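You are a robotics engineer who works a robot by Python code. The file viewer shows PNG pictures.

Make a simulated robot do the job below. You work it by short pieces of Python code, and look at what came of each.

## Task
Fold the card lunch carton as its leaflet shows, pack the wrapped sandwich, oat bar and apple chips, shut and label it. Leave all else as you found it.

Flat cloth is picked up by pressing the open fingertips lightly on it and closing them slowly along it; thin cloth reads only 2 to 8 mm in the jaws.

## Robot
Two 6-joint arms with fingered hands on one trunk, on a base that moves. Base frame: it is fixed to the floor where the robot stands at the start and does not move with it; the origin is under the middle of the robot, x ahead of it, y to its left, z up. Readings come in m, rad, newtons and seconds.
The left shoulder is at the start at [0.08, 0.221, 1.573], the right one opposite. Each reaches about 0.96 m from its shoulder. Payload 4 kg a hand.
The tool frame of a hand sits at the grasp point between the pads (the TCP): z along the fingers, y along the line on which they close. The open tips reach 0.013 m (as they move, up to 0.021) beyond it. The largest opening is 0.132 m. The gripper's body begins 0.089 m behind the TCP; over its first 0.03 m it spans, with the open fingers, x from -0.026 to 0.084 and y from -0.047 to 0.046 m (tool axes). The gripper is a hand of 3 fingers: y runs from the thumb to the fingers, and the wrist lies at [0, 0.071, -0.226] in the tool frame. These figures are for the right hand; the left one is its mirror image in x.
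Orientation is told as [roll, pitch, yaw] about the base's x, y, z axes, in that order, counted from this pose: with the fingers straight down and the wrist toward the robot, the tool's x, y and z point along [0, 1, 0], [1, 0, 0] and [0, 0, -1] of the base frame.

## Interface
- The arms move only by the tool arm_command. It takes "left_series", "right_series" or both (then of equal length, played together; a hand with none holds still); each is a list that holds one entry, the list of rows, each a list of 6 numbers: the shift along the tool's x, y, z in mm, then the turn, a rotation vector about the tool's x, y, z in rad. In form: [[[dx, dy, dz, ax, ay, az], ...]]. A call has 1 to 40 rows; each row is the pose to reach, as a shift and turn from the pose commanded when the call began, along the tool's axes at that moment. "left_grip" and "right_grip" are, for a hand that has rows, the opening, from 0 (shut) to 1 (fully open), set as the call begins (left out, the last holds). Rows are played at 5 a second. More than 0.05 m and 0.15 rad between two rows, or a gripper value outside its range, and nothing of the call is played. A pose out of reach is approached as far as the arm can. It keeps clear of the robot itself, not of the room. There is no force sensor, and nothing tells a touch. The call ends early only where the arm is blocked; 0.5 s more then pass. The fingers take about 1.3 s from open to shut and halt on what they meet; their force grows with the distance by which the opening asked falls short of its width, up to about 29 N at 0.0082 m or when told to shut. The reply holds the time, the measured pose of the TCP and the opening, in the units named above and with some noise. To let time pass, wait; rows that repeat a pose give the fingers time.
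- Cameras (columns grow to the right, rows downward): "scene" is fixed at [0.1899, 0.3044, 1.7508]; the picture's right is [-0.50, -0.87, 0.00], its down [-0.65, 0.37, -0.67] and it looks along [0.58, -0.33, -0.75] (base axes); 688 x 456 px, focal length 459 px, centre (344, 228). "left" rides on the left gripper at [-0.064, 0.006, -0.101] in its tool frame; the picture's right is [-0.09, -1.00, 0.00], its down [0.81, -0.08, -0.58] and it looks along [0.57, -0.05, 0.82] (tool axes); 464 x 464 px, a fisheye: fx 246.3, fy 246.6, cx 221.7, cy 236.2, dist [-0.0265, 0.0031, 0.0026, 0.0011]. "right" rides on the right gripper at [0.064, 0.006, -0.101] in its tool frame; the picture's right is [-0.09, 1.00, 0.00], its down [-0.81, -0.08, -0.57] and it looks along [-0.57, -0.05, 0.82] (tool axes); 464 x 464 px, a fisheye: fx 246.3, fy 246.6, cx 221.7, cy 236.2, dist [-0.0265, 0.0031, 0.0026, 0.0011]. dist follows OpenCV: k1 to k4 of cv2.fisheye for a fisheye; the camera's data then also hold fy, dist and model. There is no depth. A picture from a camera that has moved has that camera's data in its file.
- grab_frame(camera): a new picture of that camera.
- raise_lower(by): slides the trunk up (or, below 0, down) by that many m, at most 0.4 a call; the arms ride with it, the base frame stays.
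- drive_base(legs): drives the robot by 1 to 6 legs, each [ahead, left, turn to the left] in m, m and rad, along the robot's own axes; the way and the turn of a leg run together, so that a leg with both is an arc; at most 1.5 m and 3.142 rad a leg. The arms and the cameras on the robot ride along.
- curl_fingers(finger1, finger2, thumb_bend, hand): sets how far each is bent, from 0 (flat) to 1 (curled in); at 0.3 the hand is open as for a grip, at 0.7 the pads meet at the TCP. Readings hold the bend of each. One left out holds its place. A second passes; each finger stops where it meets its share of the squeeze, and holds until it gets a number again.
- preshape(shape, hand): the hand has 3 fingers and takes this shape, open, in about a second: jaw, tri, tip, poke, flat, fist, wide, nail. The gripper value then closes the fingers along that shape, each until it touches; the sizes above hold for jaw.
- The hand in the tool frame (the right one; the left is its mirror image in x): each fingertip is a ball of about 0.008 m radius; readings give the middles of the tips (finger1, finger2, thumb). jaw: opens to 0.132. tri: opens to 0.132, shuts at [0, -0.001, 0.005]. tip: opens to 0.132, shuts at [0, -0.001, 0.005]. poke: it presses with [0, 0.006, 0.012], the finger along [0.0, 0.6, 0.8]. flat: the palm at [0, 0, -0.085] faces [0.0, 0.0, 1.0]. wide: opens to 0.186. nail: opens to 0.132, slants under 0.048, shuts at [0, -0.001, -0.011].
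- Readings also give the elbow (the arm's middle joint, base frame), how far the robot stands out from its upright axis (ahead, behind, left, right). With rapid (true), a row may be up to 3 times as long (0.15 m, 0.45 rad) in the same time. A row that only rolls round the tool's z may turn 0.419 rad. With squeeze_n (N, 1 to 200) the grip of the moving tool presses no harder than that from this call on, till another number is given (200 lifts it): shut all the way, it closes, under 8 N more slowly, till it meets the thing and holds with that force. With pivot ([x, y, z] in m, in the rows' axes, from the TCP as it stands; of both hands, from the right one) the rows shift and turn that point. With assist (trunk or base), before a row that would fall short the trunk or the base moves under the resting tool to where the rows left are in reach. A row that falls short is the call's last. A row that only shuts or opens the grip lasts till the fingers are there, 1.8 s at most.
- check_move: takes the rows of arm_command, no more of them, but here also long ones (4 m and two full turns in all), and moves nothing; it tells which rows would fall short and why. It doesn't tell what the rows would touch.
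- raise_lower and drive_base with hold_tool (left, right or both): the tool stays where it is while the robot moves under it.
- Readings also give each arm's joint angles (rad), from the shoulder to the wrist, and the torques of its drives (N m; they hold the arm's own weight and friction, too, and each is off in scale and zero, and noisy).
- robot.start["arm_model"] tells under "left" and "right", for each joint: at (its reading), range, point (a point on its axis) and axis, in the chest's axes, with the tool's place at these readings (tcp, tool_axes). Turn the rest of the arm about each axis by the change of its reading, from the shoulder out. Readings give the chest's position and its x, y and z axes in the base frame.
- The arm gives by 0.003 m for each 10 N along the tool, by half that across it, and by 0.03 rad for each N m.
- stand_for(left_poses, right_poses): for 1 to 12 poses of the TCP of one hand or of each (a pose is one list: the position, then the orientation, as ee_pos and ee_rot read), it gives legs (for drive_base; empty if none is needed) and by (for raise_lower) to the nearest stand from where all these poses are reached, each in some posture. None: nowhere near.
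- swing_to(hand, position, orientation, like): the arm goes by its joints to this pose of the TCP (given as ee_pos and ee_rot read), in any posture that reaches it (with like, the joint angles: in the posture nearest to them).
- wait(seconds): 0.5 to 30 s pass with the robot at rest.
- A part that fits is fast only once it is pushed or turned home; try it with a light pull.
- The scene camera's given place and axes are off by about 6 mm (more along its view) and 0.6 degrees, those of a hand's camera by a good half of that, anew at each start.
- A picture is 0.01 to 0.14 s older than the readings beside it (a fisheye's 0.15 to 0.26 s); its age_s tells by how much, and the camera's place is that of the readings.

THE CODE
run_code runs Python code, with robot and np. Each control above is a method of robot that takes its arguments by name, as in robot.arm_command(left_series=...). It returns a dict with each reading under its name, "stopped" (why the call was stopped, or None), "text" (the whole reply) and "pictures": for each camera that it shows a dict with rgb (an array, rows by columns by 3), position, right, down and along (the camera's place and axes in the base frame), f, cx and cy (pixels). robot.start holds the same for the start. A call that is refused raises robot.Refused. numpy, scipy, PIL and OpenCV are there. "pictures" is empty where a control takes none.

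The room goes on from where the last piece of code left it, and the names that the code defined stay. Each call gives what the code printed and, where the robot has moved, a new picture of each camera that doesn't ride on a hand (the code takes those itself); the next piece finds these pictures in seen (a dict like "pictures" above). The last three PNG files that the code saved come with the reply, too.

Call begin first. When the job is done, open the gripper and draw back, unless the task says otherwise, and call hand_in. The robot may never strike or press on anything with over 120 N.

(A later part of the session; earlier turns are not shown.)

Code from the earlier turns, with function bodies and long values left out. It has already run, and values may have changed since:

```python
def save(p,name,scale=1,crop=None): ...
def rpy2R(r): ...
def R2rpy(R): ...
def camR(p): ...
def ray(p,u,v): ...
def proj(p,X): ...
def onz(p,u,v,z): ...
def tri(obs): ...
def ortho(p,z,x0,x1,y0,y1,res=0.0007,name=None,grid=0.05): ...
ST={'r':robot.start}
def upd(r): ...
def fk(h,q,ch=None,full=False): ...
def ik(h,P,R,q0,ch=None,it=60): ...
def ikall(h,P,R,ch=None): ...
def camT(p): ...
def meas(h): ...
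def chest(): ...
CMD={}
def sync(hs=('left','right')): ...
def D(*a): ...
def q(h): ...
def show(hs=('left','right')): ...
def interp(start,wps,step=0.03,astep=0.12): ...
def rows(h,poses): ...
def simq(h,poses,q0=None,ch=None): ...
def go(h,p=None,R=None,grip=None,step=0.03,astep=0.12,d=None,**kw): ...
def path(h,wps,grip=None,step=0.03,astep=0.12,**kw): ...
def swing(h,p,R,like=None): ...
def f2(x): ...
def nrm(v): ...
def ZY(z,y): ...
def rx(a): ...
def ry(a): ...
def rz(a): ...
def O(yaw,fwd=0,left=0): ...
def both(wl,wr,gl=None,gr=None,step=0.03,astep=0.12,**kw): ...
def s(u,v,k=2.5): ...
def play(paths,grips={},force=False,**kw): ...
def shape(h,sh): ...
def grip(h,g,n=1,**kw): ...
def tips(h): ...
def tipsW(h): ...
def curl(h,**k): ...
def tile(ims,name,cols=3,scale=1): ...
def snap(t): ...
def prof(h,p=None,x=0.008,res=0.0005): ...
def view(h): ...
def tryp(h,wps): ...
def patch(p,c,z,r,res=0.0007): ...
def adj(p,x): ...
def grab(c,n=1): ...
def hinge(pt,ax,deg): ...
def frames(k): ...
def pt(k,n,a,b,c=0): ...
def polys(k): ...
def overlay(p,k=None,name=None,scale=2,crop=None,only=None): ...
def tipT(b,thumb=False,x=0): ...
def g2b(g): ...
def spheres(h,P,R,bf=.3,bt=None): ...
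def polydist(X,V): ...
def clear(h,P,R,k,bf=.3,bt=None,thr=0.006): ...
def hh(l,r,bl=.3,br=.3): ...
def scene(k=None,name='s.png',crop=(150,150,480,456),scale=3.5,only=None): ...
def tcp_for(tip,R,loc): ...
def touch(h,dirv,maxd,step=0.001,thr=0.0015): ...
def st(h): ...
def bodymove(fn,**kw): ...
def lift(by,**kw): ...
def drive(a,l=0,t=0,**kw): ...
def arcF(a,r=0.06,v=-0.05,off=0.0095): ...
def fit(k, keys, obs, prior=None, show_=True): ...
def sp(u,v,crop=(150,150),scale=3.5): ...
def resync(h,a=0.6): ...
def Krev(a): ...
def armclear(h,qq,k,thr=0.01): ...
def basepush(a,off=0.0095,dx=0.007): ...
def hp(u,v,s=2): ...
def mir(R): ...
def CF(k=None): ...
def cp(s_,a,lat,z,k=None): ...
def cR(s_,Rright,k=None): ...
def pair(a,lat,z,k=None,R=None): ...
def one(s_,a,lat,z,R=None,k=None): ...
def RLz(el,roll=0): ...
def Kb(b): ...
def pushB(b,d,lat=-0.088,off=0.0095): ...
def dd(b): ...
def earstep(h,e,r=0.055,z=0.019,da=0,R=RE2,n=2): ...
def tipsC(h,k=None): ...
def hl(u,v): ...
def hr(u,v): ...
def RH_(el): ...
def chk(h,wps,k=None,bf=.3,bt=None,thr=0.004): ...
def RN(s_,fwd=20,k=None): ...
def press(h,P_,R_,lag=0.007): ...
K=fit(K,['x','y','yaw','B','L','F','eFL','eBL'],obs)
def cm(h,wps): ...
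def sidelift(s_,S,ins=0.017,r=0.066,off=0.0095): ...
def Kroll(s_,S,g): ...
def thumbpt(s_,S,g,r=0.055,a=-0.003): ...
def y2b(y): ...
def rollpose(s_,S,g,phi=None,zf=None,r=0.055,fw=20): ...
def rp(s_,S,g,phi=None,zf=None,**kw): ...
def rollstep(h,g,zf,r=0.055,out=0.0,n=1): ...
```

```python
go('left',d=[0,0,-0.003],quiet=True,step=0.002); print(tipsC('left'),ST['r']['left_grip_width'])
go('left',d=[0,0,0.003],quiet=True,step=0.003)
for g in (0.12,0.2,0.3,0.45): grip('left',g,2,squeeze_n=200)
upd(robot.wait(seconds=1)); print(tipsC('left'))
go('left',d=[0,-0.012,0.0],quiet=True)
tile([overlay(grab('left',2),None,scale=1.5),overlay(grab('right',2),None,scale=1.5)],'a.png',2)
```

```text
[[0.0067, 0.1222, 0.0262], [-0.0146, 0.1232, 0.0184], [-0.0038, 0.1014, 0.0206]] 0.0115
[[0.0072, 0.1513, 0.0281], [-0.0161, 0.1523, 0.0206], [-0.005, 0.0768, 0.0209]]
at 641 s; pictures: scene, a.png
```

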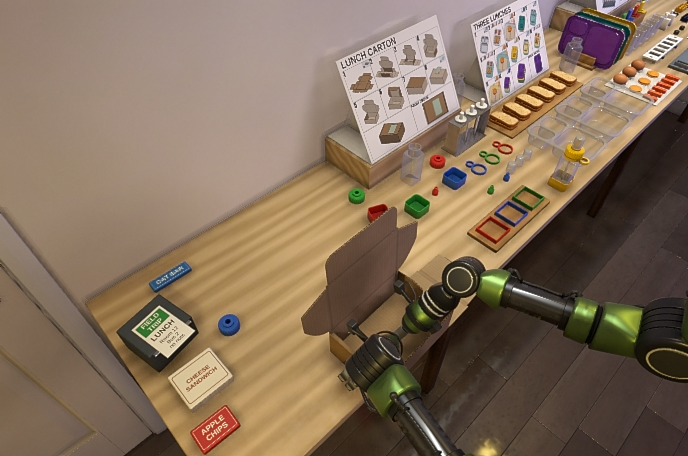

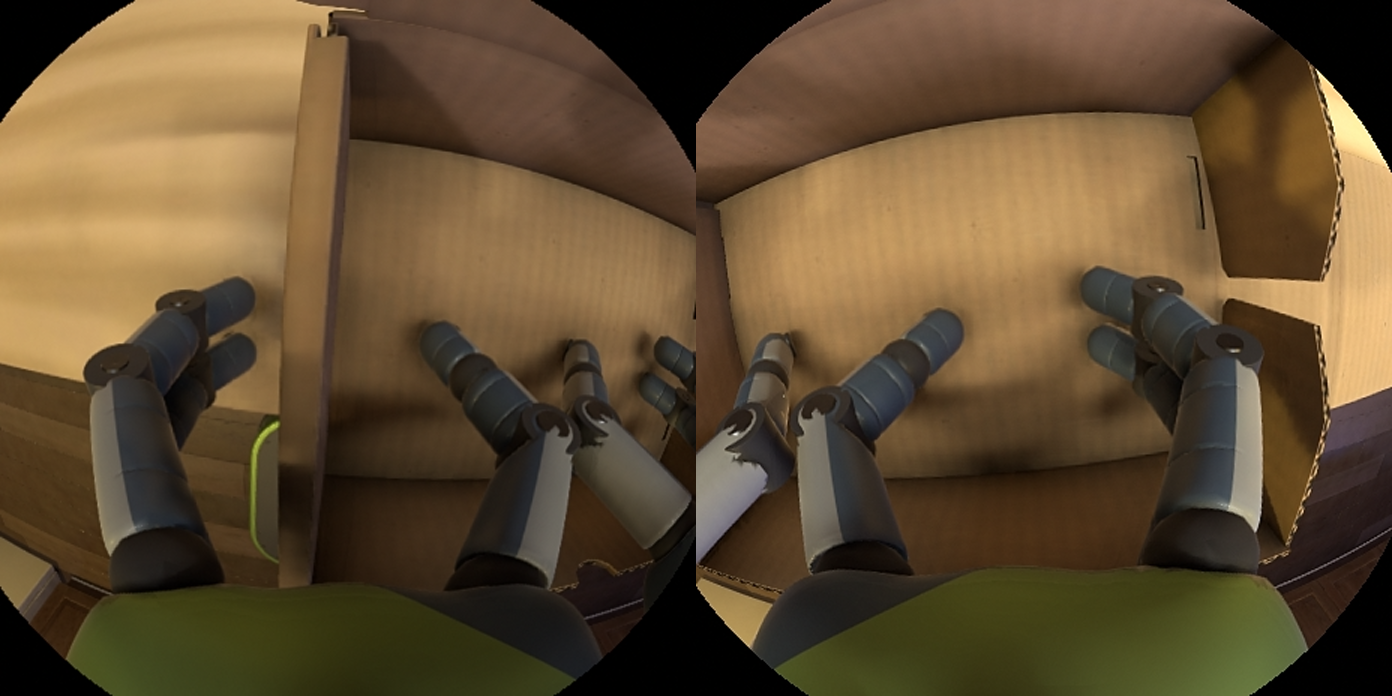

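```python
K.update(SL=90,aL=90,bL=90)
st('left'); st('right'); print(tipsC('left'),tipsC('right'))
p=scene(K)
```

```text
left lag [0.4 0.6 0.7] tips [[0.5615, -0.0371, 0.8292], [0.538, -0.0355, 0.8209], [0.5521, -0.112, 0.822]] tau [0.14 8.55 0.09 6.59 0.6  0.7  0.  ]
right lag [-0.9 -0.2 -9.1] tips [[0.5688, -0.243, 0.8216], [0.5456, -0.2471, 0.8137], [0.5546, -0.1857, 0.8161]] tau [-0.93  7.26 -4.08  6.51 -0.03  0.13 -0.17]
[[0.0076, 0.14, 0.0277], [-0.0159, 0.1423, 0.0194], [-0.0046, 0.0655, 0.0205]] [[0.0073, -0.0661, 0.0201], [-0.0161, -0.0693, 0.0122], [-0.0048, -0.0083, 0.0146]]
at 641 s; pictures: s.png
```

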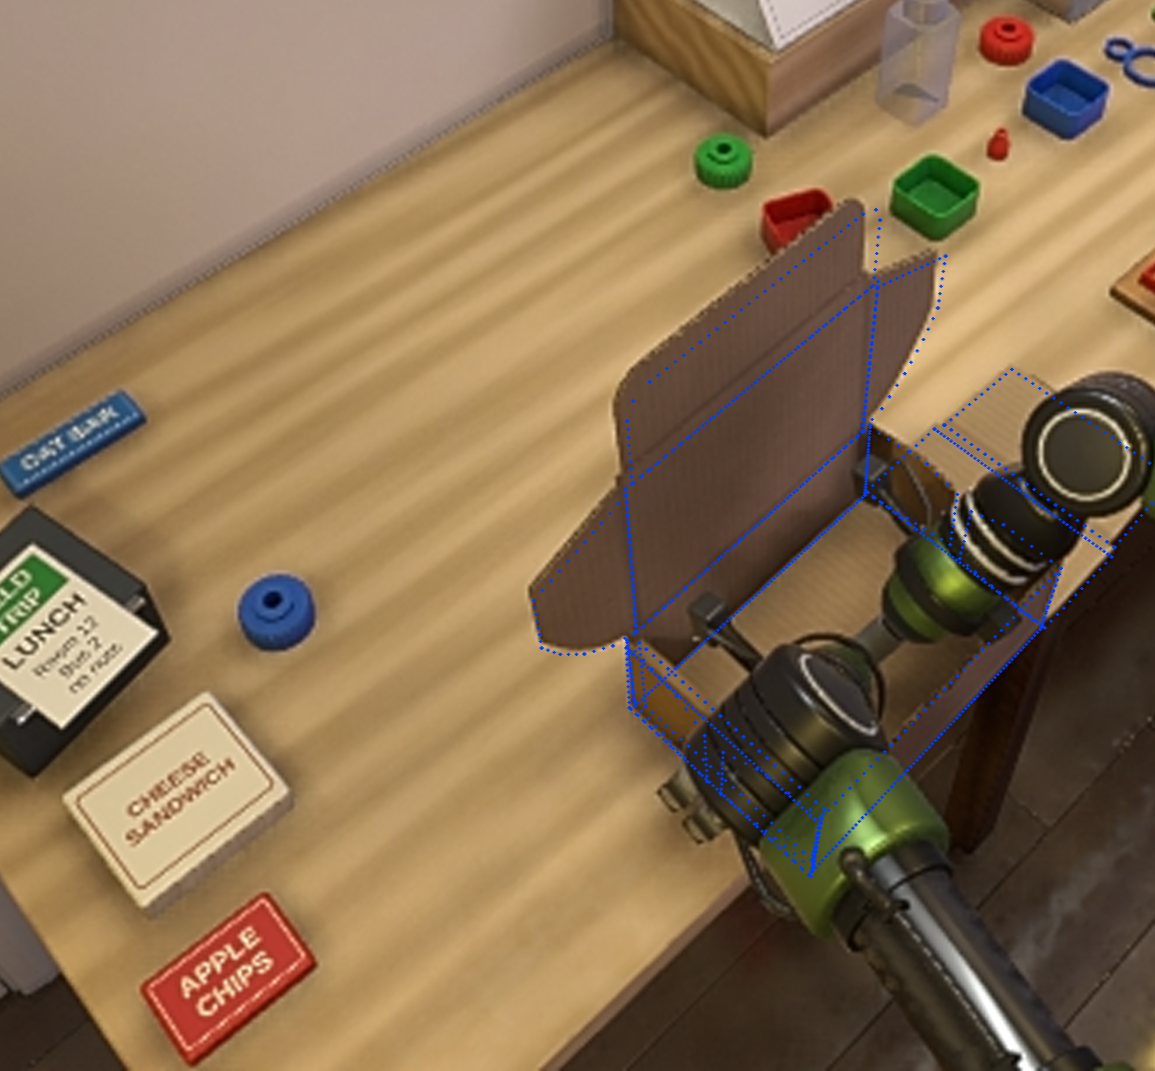

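```python
P1=CMD['left'][0]+np.array([-0.02,0,0.12]); R1=CMD['left'][1]
bb=y2b(0.037)
chk('left',[(P1,R1)],K,bb,bb)
go('left',P1,R1,step=0.015)
go('left',d=[-0.04,0.08,0.02])
p=scene(K)
pr=grab('right',2); pl=grab('left',2)
overlay(pr,K,'r.png',2); overlay(pl,None,'l.png',2)
```

```text
left ik 0.0 [-0.22 -0.05  0.    1.89  0.56 -1.38  1.72] min q2 -0.05 {}
left p [ 0.5278 -0.0738  0.9471] rpy [-20.2  -3.3  92.1] err mm [-2.1 -0.3 -1.4] w 0.0591 q [-0.23 -0.06  0.    1.9   0.55 -1.38  1.72]
left p [0.4898 0.0073 0.9671] rpy [-20.3  -3.2  92.1] err mm [ 0.   0.8 -1.4] w 0.0591 q [ 0.   -0.18  0.    2.08  0.64 -1.55  1.57]
at 645 s; pictures: scene, s.png, r.png, l.png
```

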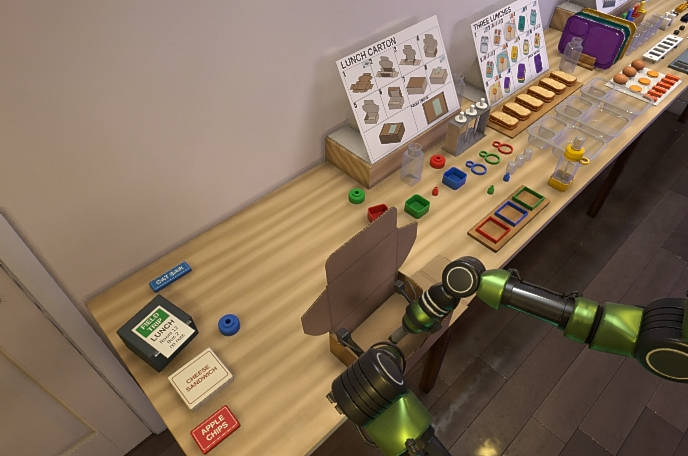

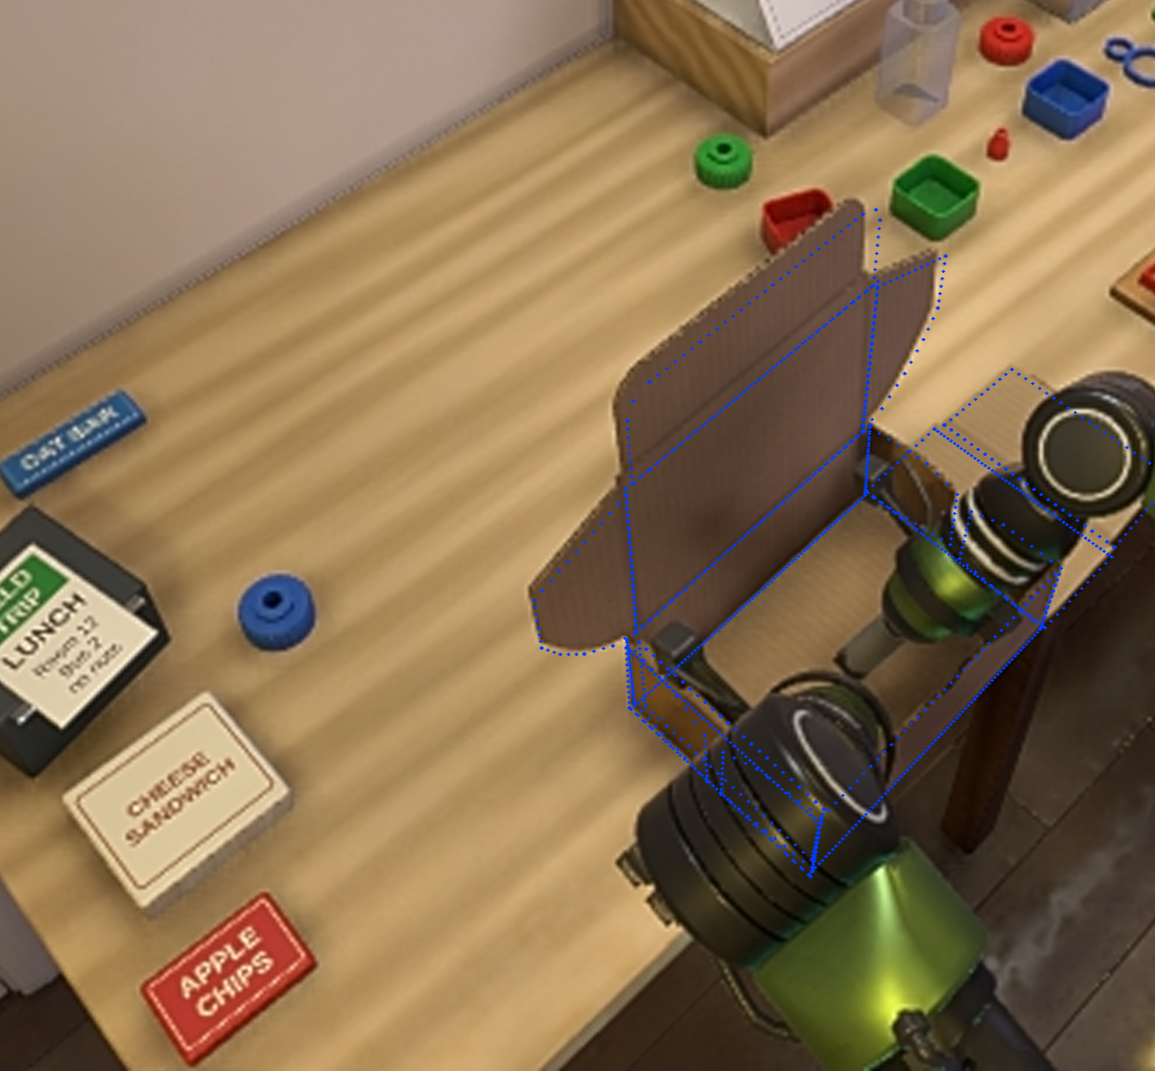

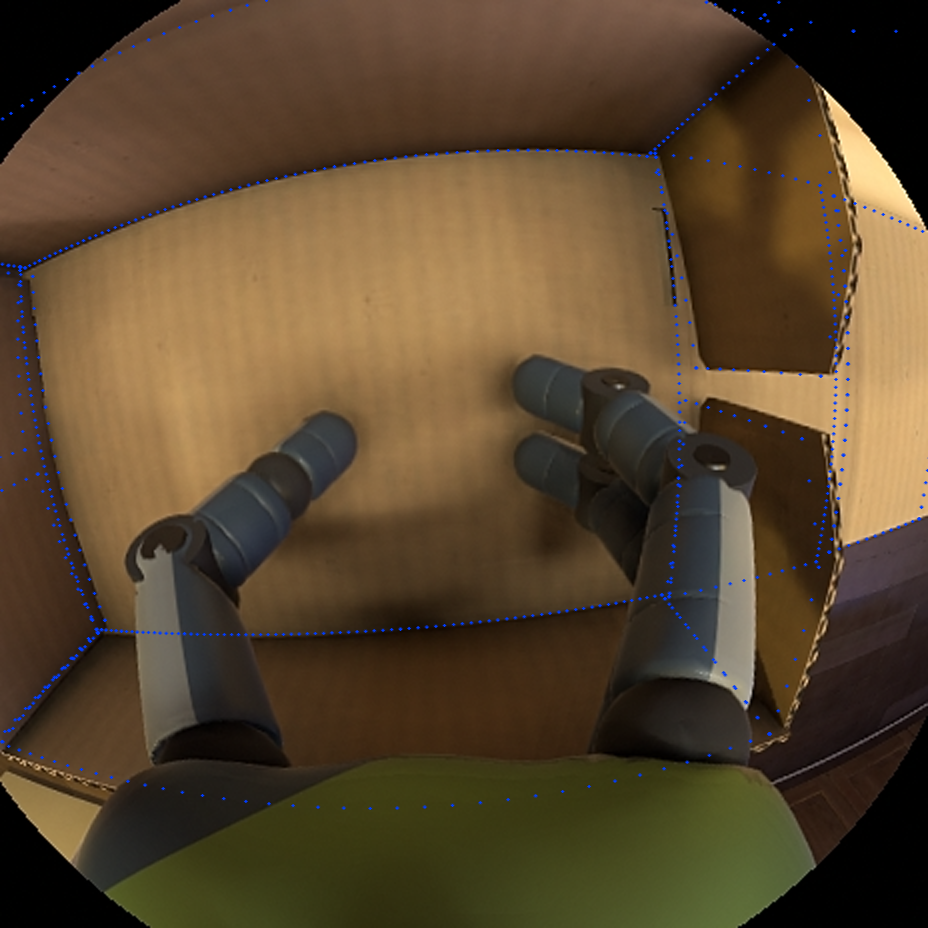

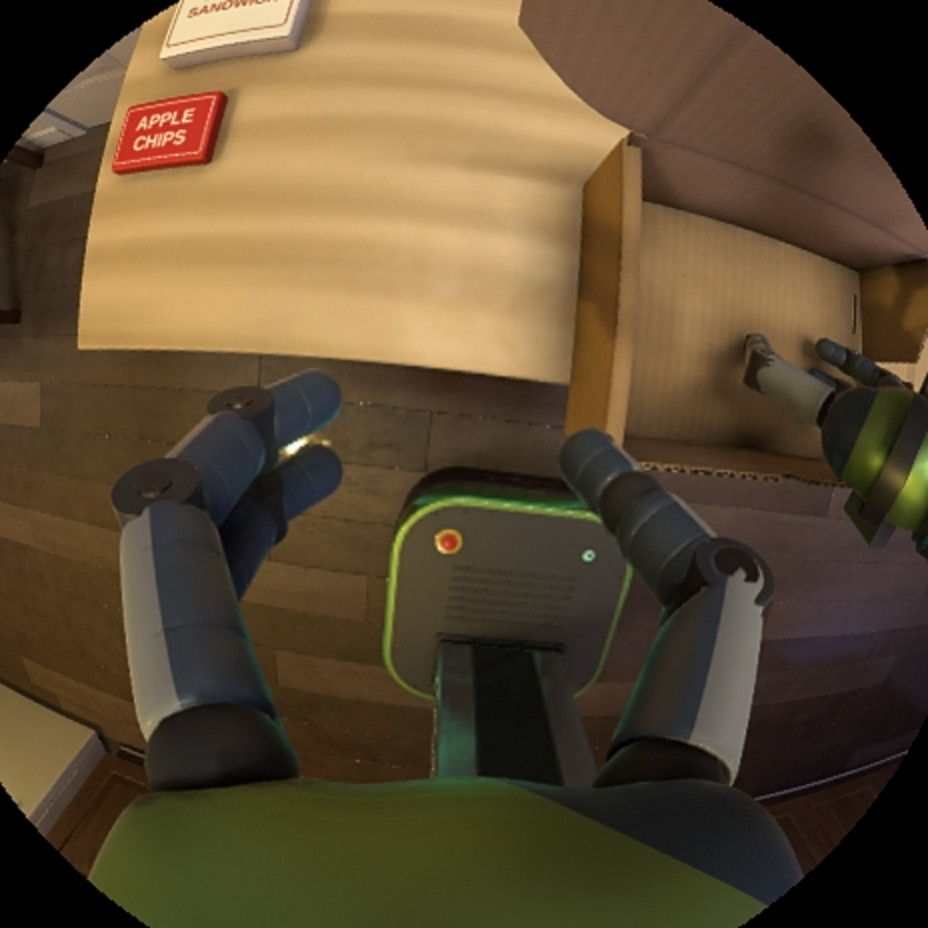

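```python
bb=y2b(0.029)
w=[(cp(-1,-0.008,0.04,0.03),RN(-1,20)),(cp(-1,-0.025,0.04,0.13),RN(-1,20)),(cp(-1,-0.05,0.2,0.15),RN(-1,20))]
chk('right',w,K,bb,bb)
path('right',w[:1],step=0.008,quiet=True); path('right',w[1:],step=0.025)
w=[(cp(1,-0.03,0.12,0.15),RN(1,20)),(cp(1,-0.025,0.03,0.13),RN(1,20)),(cp(1,-0.008,0.03,0.035),RN(1,20))]
chk('left',w,K,bb,bb)
path('left',w[:2],grip=0.32,step=0.025)
p=scene(K)
pr=grab('right',2); pl=grab('left',2)
overlay(pr,K,'r.png',2); overlay(pl,K,'l.png',2)
```

```text
right ik 0.0002 [ 0.19 -0.07  0.    1.92  0.73 -1.66  1.35] min q2 -0.08 {}
right p [ 0.5149 -0.3766  0.9604] rpy [ 19.9  -1.9 -88.1] err mm [-1.6  2.4  8.9] w 0.042 q [ 0.18 -0.09  0.    1.97  0.72 -1.68  1.38]
left ik 0.0 [-0.38  0.06  0.    1.44  0.59 -1.    1.65] min q2 -0.15 {}
left p [ 0.5317 -0.1505  0.9312] rpy [-19.9  -1.8  92.2] err mm [-1.3 -2.3 -0.3] w 0.0419 q [-0.4   0.    0.    1.79  0.5  -1.24  1.84]
at 652 s; pictures: scene, s.png, r.png, l.png
```

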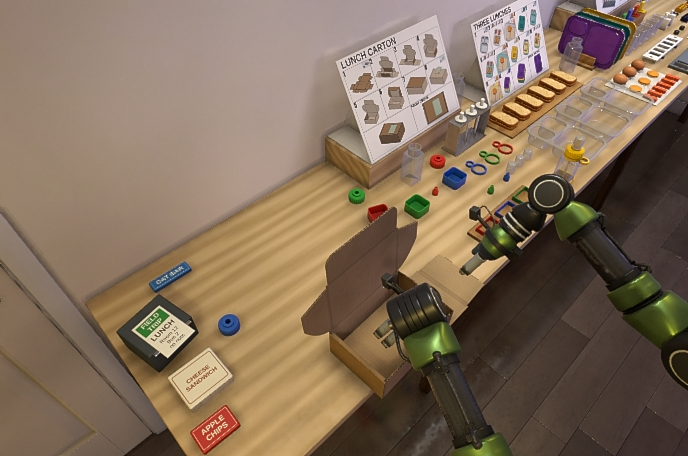

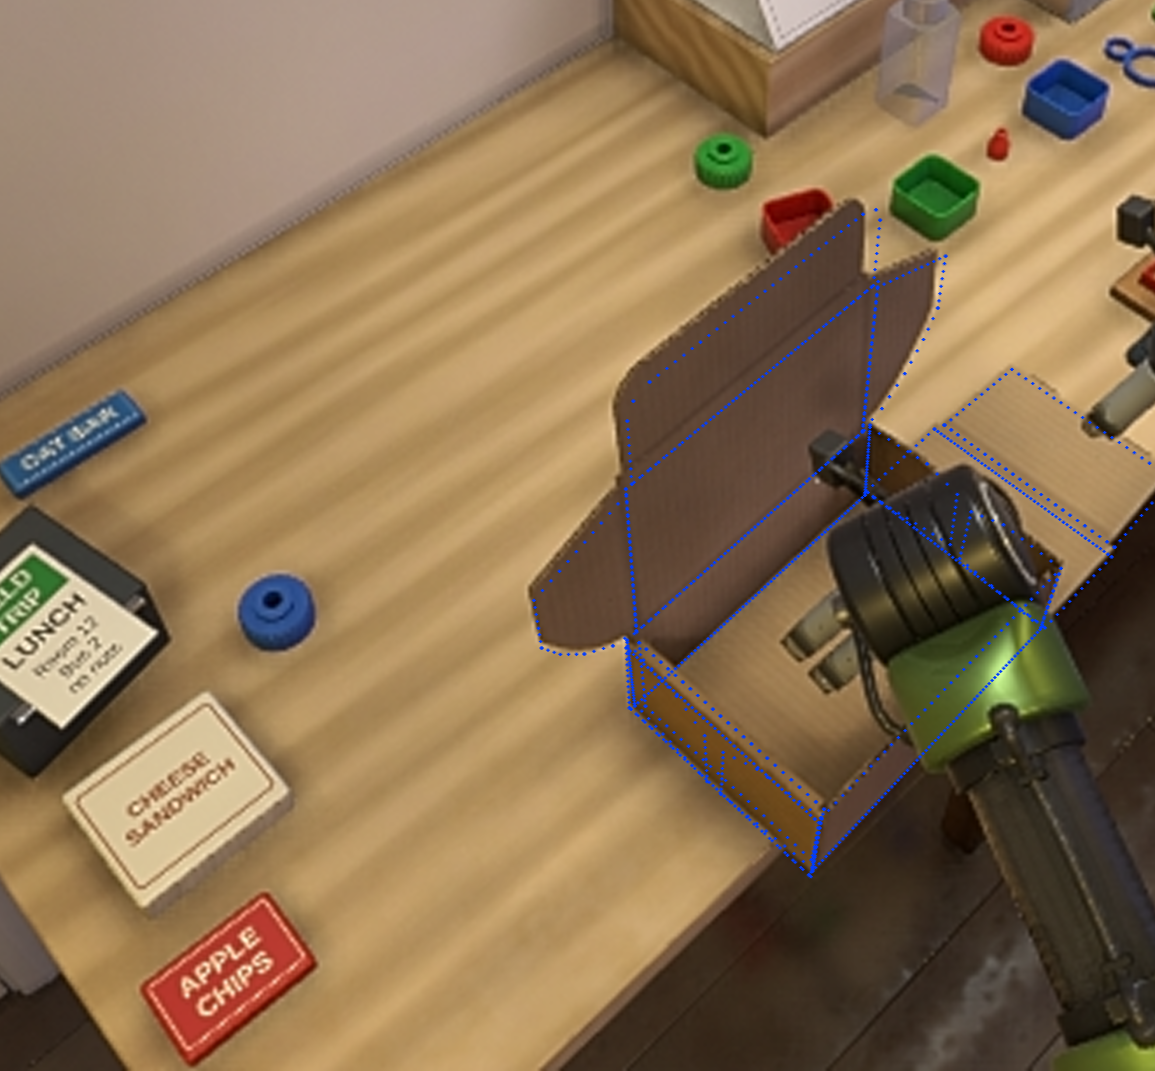

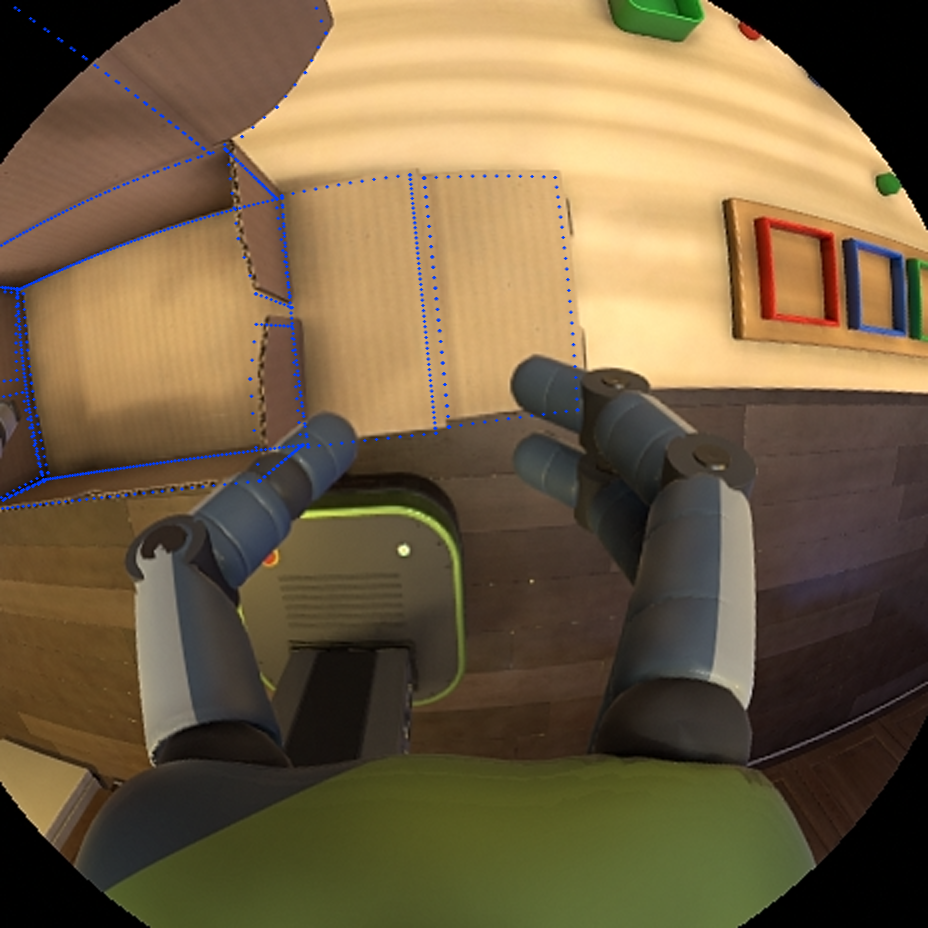

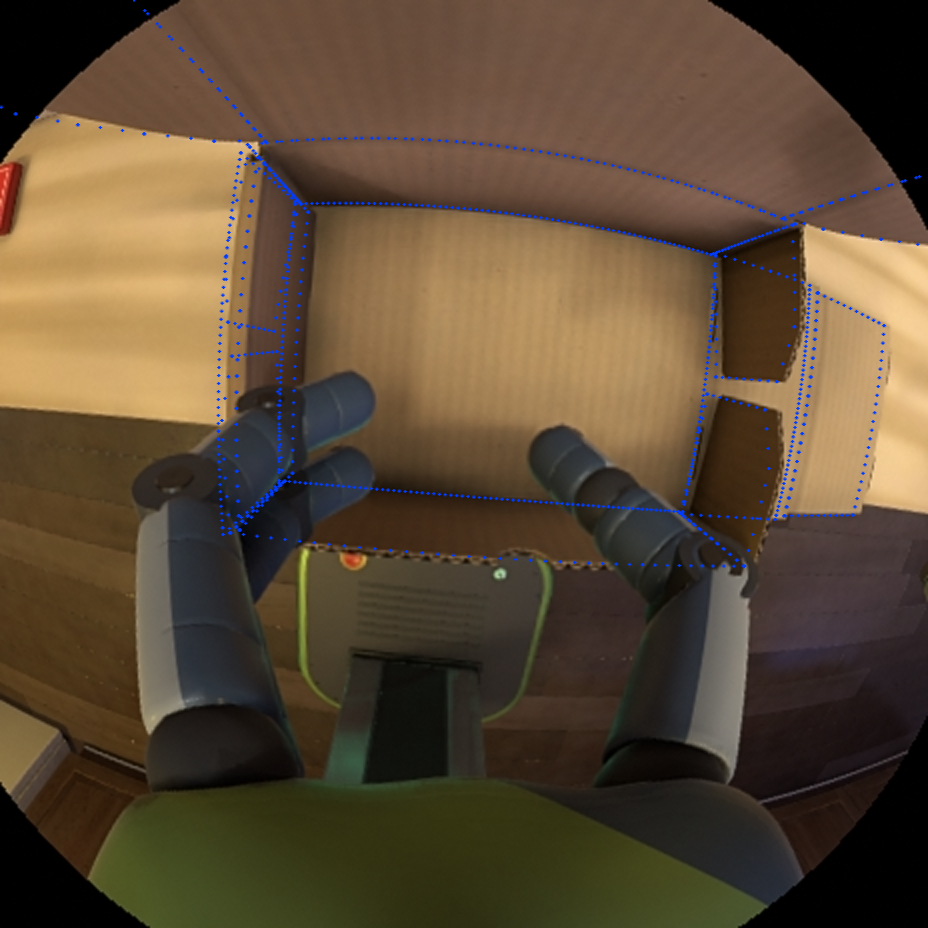

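```python
for uv in [(680,391),(800,389),(900,390),(380,440),(450,427),(495,420)]:
    print(uv, onz(pr,uv[0]/2-.25,uv[1]/2-.25,0.801).round(4))
w=[(cp(1,-0.03,0.012,0.12),RN(1,29)),(cp(1,-0.02,0.012,0.03),RN(1,29))]
chk('left',w+[(cp(1,-0.02,0.012,0.012),RN(1,29))],K,.3,.3)
path('left',w[:1],grip=1.0,step=0.02); grip('left',1.0,3)
path('left',w[1:],step=0.012)
press('left',cp(1,-0.02,0.012,0.008),RN(1,29),0.008)
th=tipT(0.5,True)
for S in (0,10,20,40,60,87):
    P_,R_=sidelift(-1,S,ins=0.011); print(S,(P_+R_@th).round(4),clear('right',P_,R_,dict(K,SR=S),.05,.5))
```

```text
(680, 391) [ 0.5079 -0.5311  0.801 ]
(800, 389) [ 0.5101 -0.6384  0.801 ]
(900, 390) [ 0.5129 -0.775   0.801 ]
(380, 440) [ 0.4861 -0.3423  0.801 ]
(450, 427) [ 0.4912 -0.384   0.801 ]
(495, 420) [ 0.4939 -0.4106  0.801 ]
left ik 0.0 [-0.47 -0.    0.    1.4   0.56 -0.75  1.6 ] min q2 -0.06 {'F': ('f2p', -3), 'base': ('f2tip', -3), 'table': ('f2tip', -2)}
left p [ 0.5274 -0.1664  0.9209] rpy [-29.   -2.2  92. ] err mm [-1.3 -0.1 -0.6] w 0.129 q [-0.49 -0.07  0.    1.79  0.42 -1.02  1.81]
left p [ 0.5369 -0.1666  0.8316] rpy [-28.8  -2.1  92.1] err mm [-1.8 -0.7  0.1] w 0.1323 q [-0.48 -0.02  0.    1.48  0.52 -0.79  1.65]
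left lag [-0.9  2.8 -7.1] tips [[0.551, -0.0946, 0.8199], [0.5283, -0.093, 0.8083], [0.5435, -0.2434, 0.8104]] tau [-0.05  0.59  0.02 -0.27  0.03 -0.72  0.64]
0 [ 0.4989 -0.3633  0.792 ] {'SR': ('thd', -3), 'aR': ('thd', 5)}
10 [ 0.4989 -0.364   0.8036] {'SR': ('thd', -2), 'aR': ('thd', 4)}
20 [ 0.4989 -0.3626  0.8151] {'SR': ('thd', -2), 'aR': ('thd', 4)}
40 [ 0.4986 -0.354   0.8366] {'SR': ('thd', -2), 'aR': ('thd', 4)}
60 [ 0.498  -0.3386  0.8539] {'SR': ('thd', -1), 'aR': ('thd', 4)}
87 [ 0.497  -0.3103  0.8669] {'SR': ('thd', 1), 'aR': ('thd', 4)}
at 657 s; pictures: scene
```

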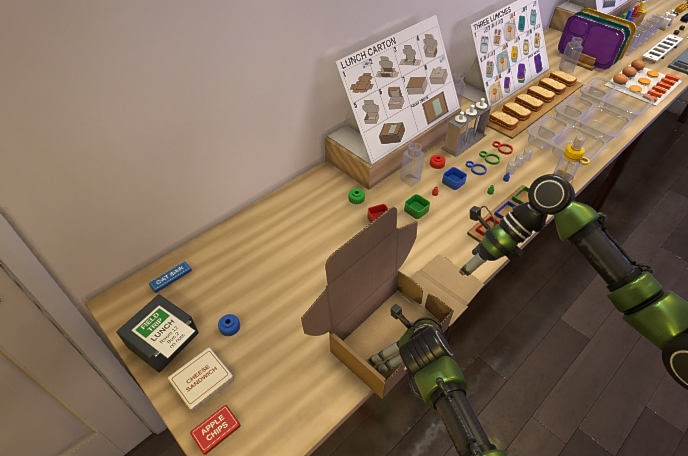

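```python
curl('right',finger1=.05,finger2=.05,thumb_bend=.5)
P0,R0_=sidelift(-1,0,ins=0.011)
w=[(P0+np.array([-0.04,0,0.12]),R0_),(P0+np.array([-0.035,0,0.06]),R0_),(P0+np.array([-0.035,0,-0.018]),R0_),(P0+np.array([-0.001,0,-0.014]),R0_)]
chk('right',w,K,.05,.5)
cm('right',w)
```

```text
right ik 0.0002 [-0.05 -0.25  0.    1.59 -0.   -1.05  0.01] min q2 -0.41 {}
{'stopped': None, 'every row is in reach': '', 'right fingertips at the last pose, as now bent (base frame)': [[0.627, -0.209, 0.914], [0.633, -0.232, 0.914], [0.567, -0.238, 0.788]]}
at 659 s; pictures: scene
```

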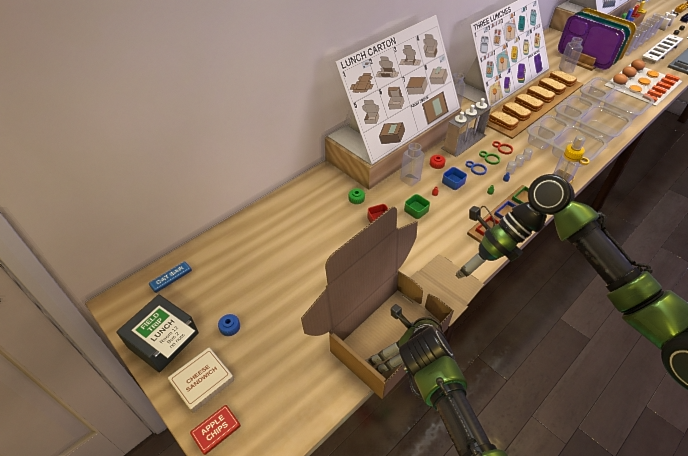

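```python
path('right',w[:2],step=0.025)
path('right',w[2:],step=0.012)
st('right')
pr=grab('right',2); overlay(pr,K,'r.png',2)
```

```text
right p [ 0.4793 -0.3616  0.8982] rpy [ -1.  -57.1   2.6] err mm [-3.4  1.1  8.4] w 0.1273 q [-0.08 -0.4   0.    1.96 -0.02 -1.26  0.05]
right p [ 0.5162 -0.3626  0.8258] rpy [ -0.8 -56.9   2.5] err mm [-0.6  0.1 10. ] w 0.1273 q [-0.06 -0.27  0.    1.64 -0.02 -1.08  0.04]
right lag [  0.6  -0.1 -10. ] tips [[0.5624, -0.3479, 0.9134], [0.5626, -0.3723, 0.9146], [0.4971, -0.3634, 0.7891]] tau [-1.07  3.57 -4.15  7.45 -0.05  0.38 -0.24]
at 666 s; pictures: scene, r.png
```

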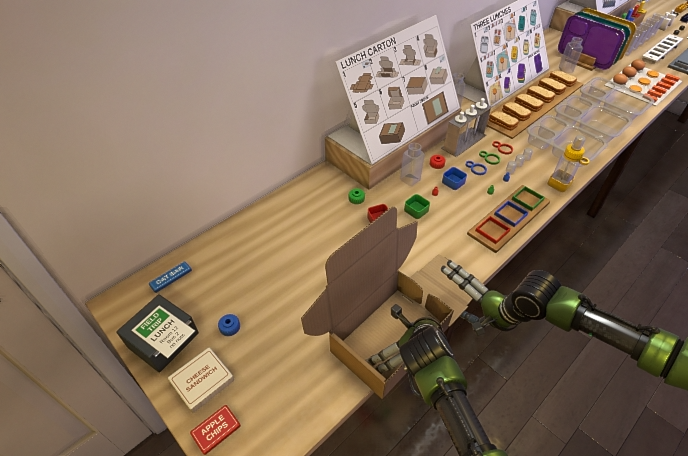

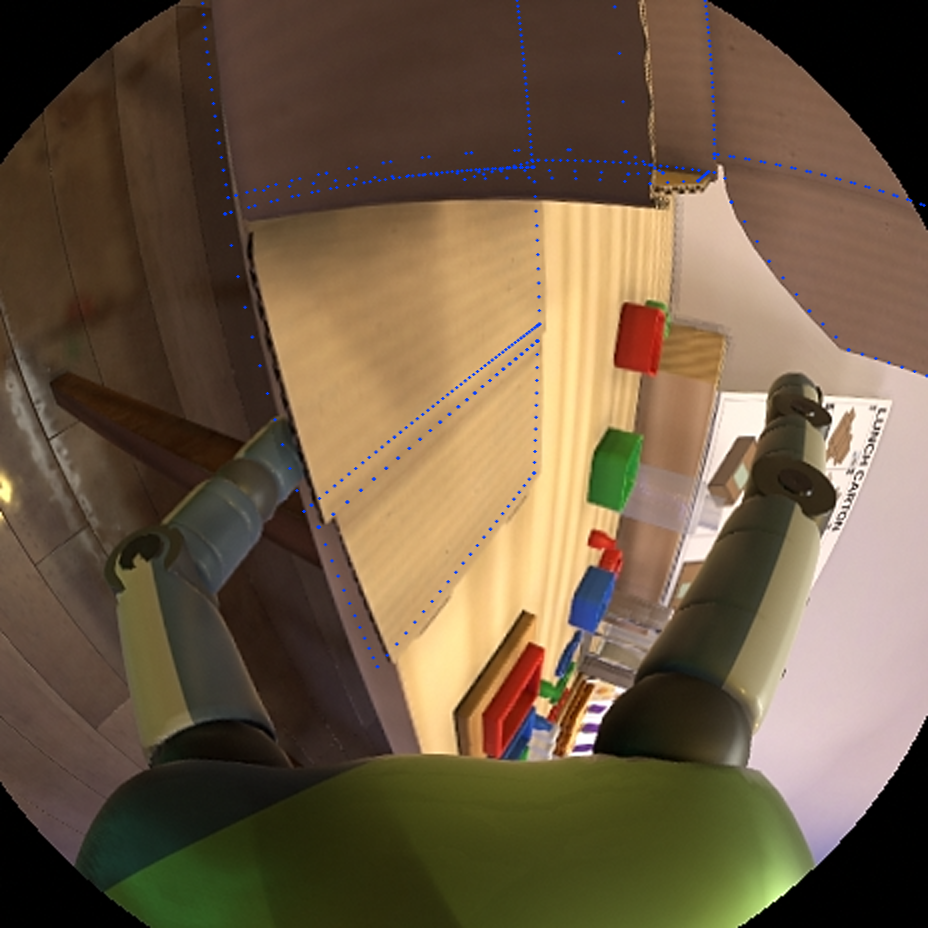

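```python
for S in (0,30,60,87): print(S,hh(CMD['left'],sidelift(-1,S),.3,.3))
```

```text
0 (69, 'palm', 'cam')
30 (69, 'palm', 'cam')
60 (63, 'palm', 'cam')
87 (47, 'neck', 'cam')
at 666 s; pictures: none, as the robot has not moved
```

```python
resync('right',1.0)
w=[sidelift(-1,S,ins=i_) for S,i_ in [(0,0.0105),(6,0.0105),(12,0.011),(20,0.013),(30,0.016),(40,0.017)]]
path('right',w,step=0.006,astep=0.06); st('right'); st('left')
pr=grab('right',2); overlay(pr,dict(K,SR=40),'r.png',2)
p=scene(dict(K,SR=40))
```

```text
right p [ 0.5227 -0.355   0.8735] rpy [  3.  -57.   -0.6] err mm [-0.7 -0.6 -1. ] w 0.1273 q [-0.06 -0.28  0.    1.79  0.02 -1.21  0.04]
right lag [0.7 0.6 1. ] tips [[0.5688, -0.3434, 0.9616], [0.569, -0.3678, 0.962], [0.5037, -0.3545, 0.8368]] tau [-1.89  4.19 -4.12  9.86  0.09  0.93 -0.22]
left lag [-1.7  1.8 -7.3] tips [[0.5513, -0.0937, 0.8206], [0.5295, -0.095, 0.8093], [0.5452, -0.2415, 0.81]] tau [-0.17  0.46 -0.21 -0.88  0.25 -0.98  0.66]
at 669 s; pictures: scene, r.png, s.png
```

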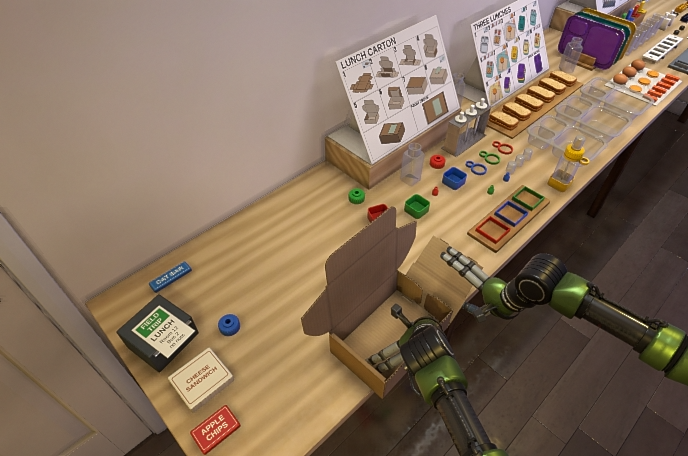

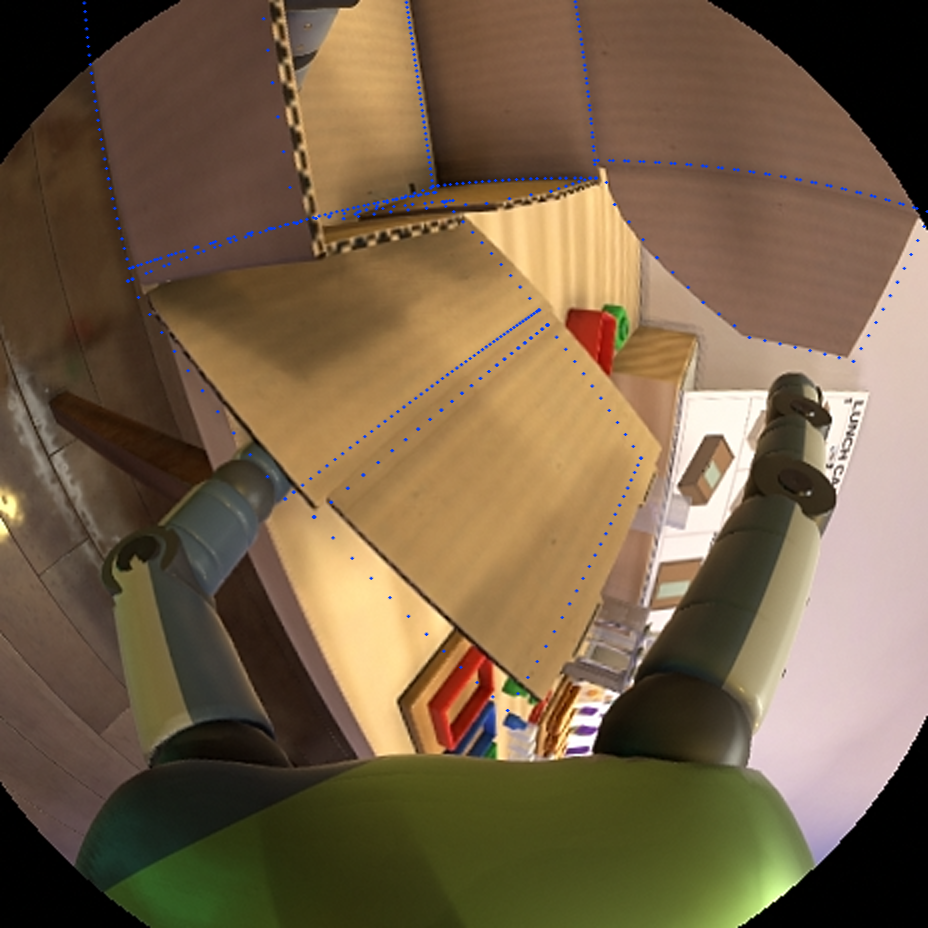

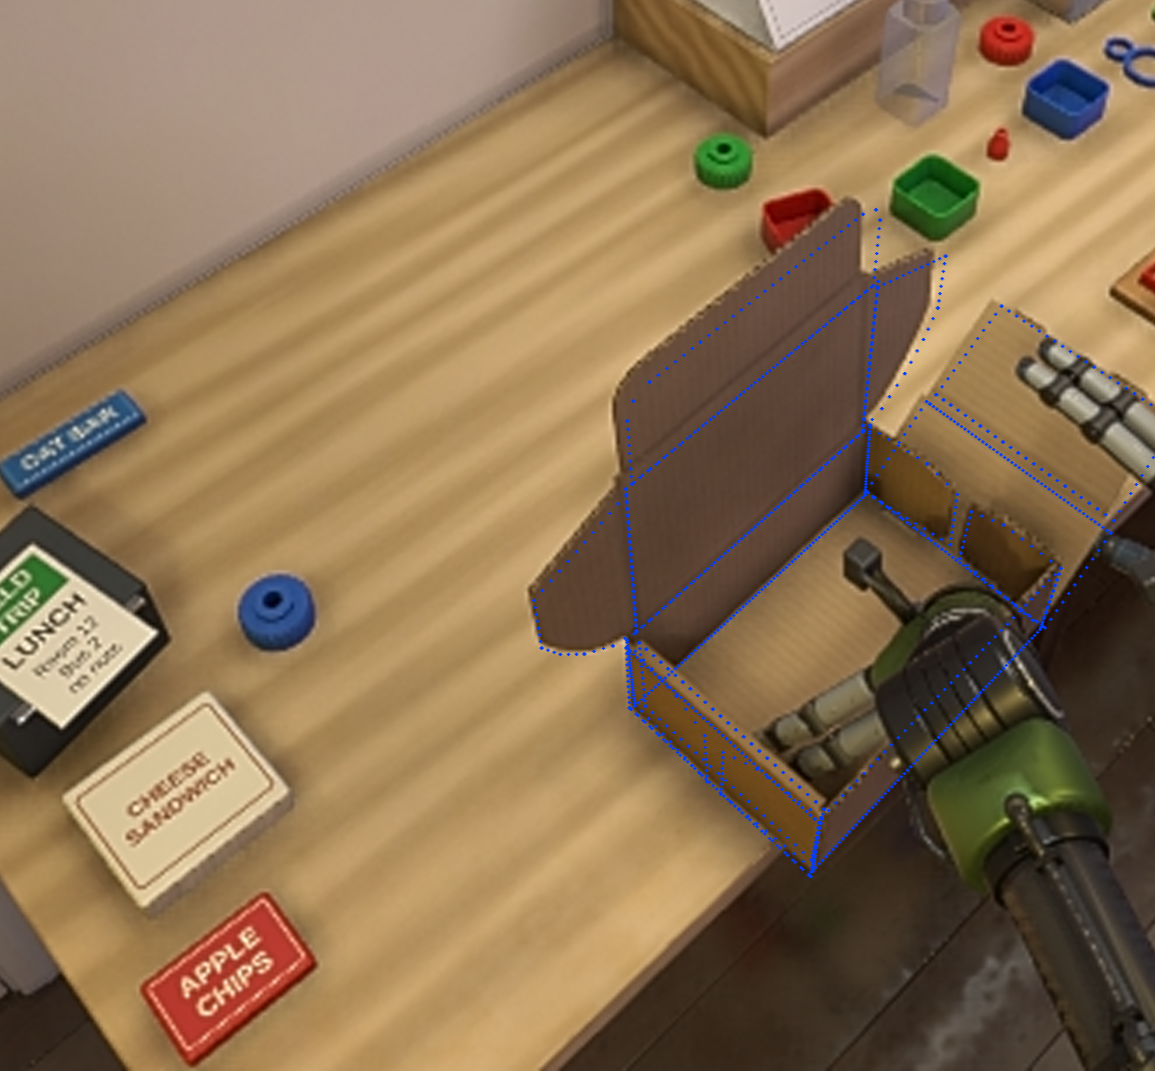

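```python
w=[sidelift(-1,S,ins=0.018) for S in (50,60,70,78)]
path('right',w,step=0.006,astep=0.06); st('right')
pr=grab('right',2); overlay(pr,dict(K,SR=78),'r.png',2)
p=scene(dict(K,SR=78))
```

```text
right p [ 0.5229 -0.3229  0.9017] rpy [  6.7 -56.7  -3.4] err mm [-0.4 -0.9 -0.1] w 0.1313 q [-0.15 -0.28  0.    1.88  0.03 -1.29  0.12]
right lag [0.4 0.9 0.1] tips [[0.5692, -0.3143, 0.99], [0.5696, -0.3387, 0.9895], [0.4988, -0.3217, 0.8635]] tau [-1.83  3.47 -3.9   8.64  0.35  0.66 -0.3 ]
at 671 s; pictures: scene, r.png, s.png
```

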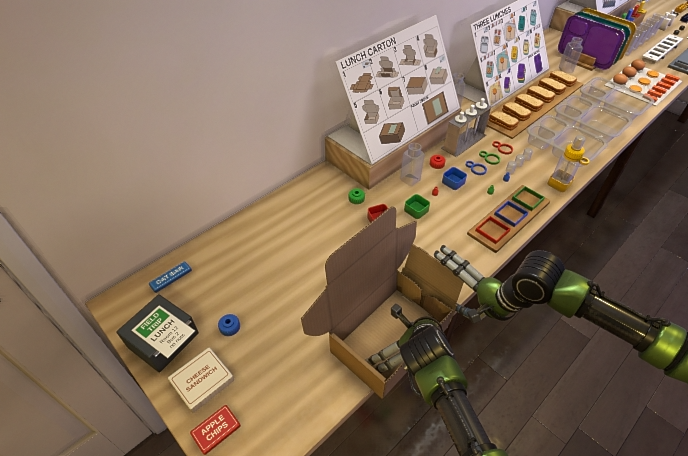

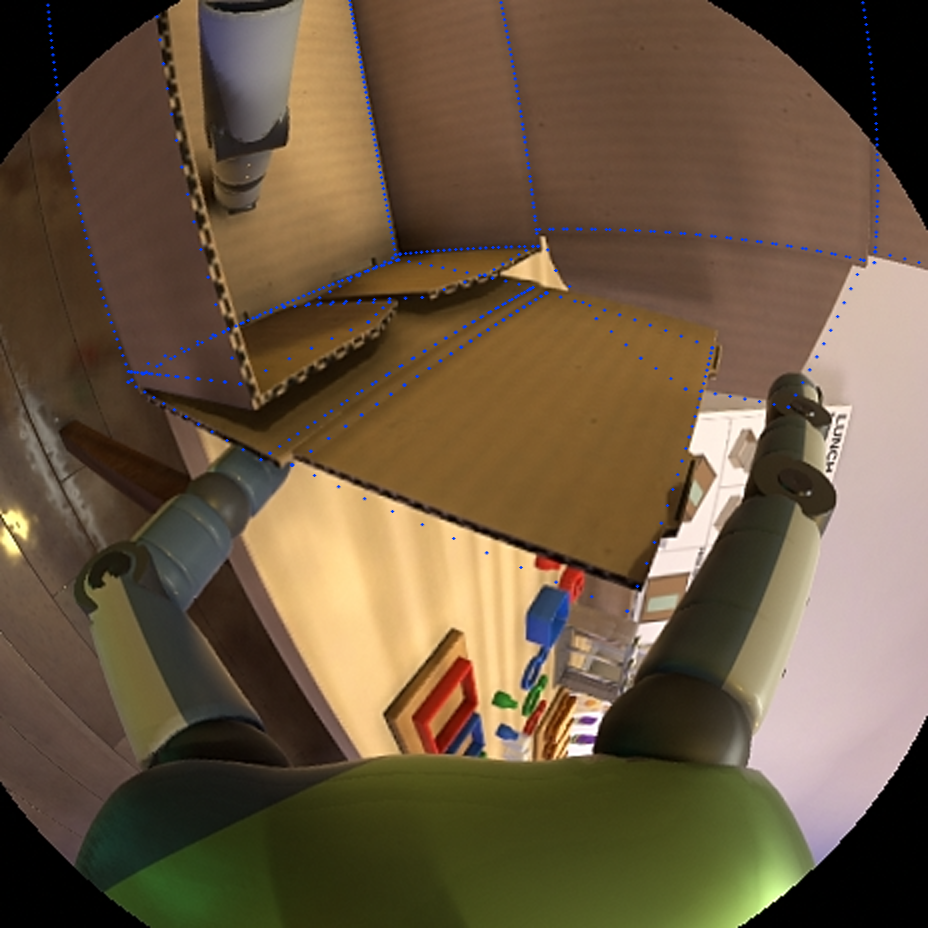

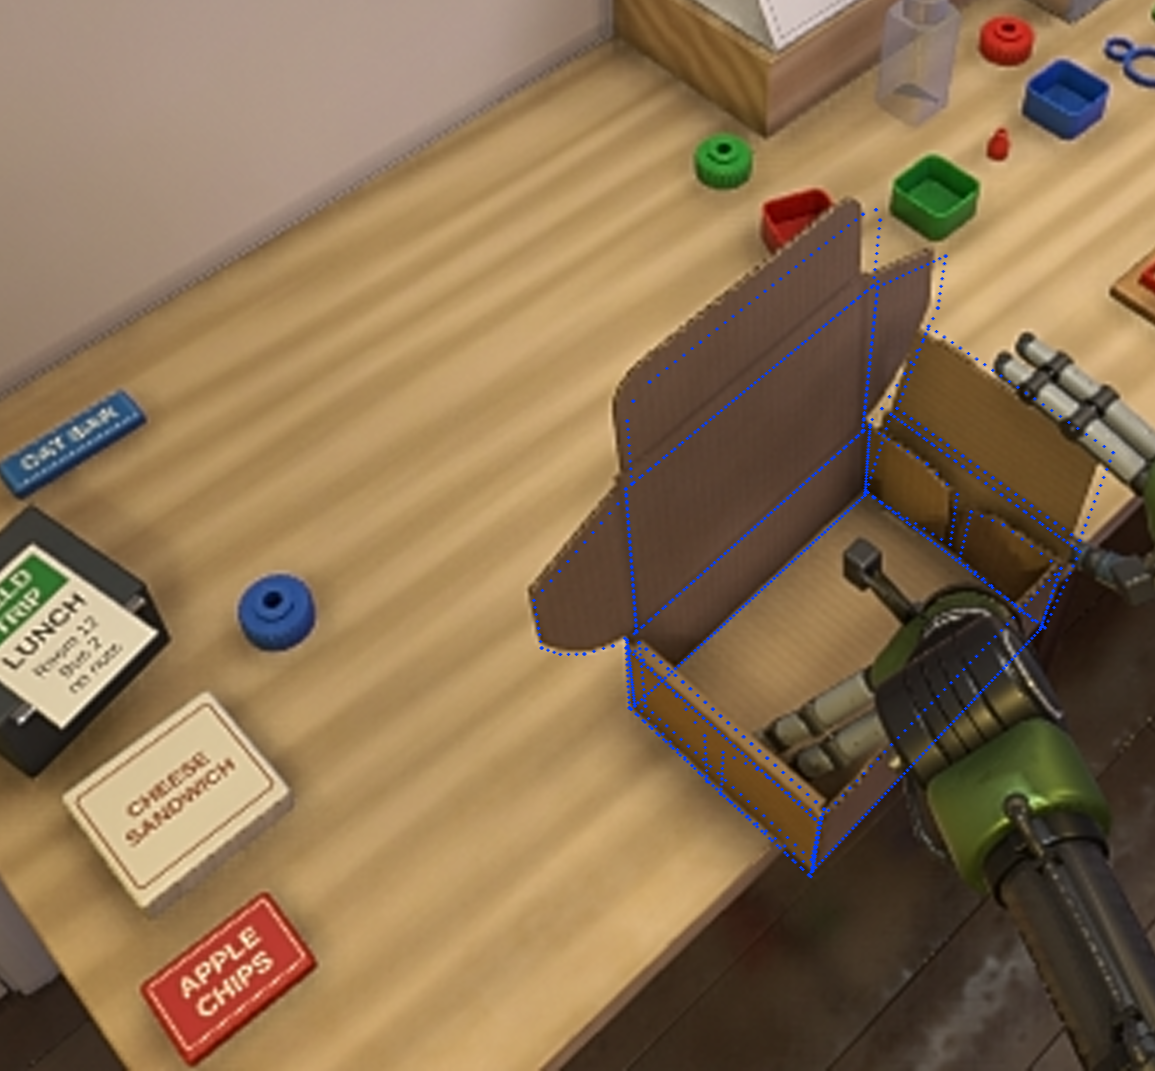

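```python
path('right',[sidelift(-1,S,ins=0.019) for S in (83,87)],step=0.005,astep=0.06); st('right')
path('right',[sidelift(-1,S,ins=0.017) for S in (75,60,48,35)],step=0.008,astep=0.06,quiet=True)
go('right',d=[-0.04,-0.02,0.0],step=0.015,quiet=True)
go('right',d=[-0.01,-0.06,0.04],step=0.02)
K['SR']=52
pr=grab('right',2); overlay(pr,K,'r.png',2)
p=scene(K)
```

```text
right p [ 0.5235 -0.3135  0.9039] rpy [  7.2 -57.1  -3.8] err mm [-0.4 -1.3 -0.7] w 0.1341 q [-0.18 -0.28  0.    1.88  0.02 -1.29  0.16]
right lag [0.4 1.3 0.7] tips [[0.5693, -0.3053, 0.9925], [0.5696, -0.3297, 0.9919], [0.4978, -0.3121, 0.8624]] tau [-2.76  3.21 -4.24  8.13  0.54  0.57 -0.35]
right p [ 0.4724 -0.4362  0.9084] rpy [  3.8 -57.2  -1.2] err mm [-1.1  0.9 -1. ] w 0.1178 q [ 0.3  -0.4   0.    1.99  0.13 -1.31 -0.34]
at 677 s; pictures: scene, r.png, s.png
```

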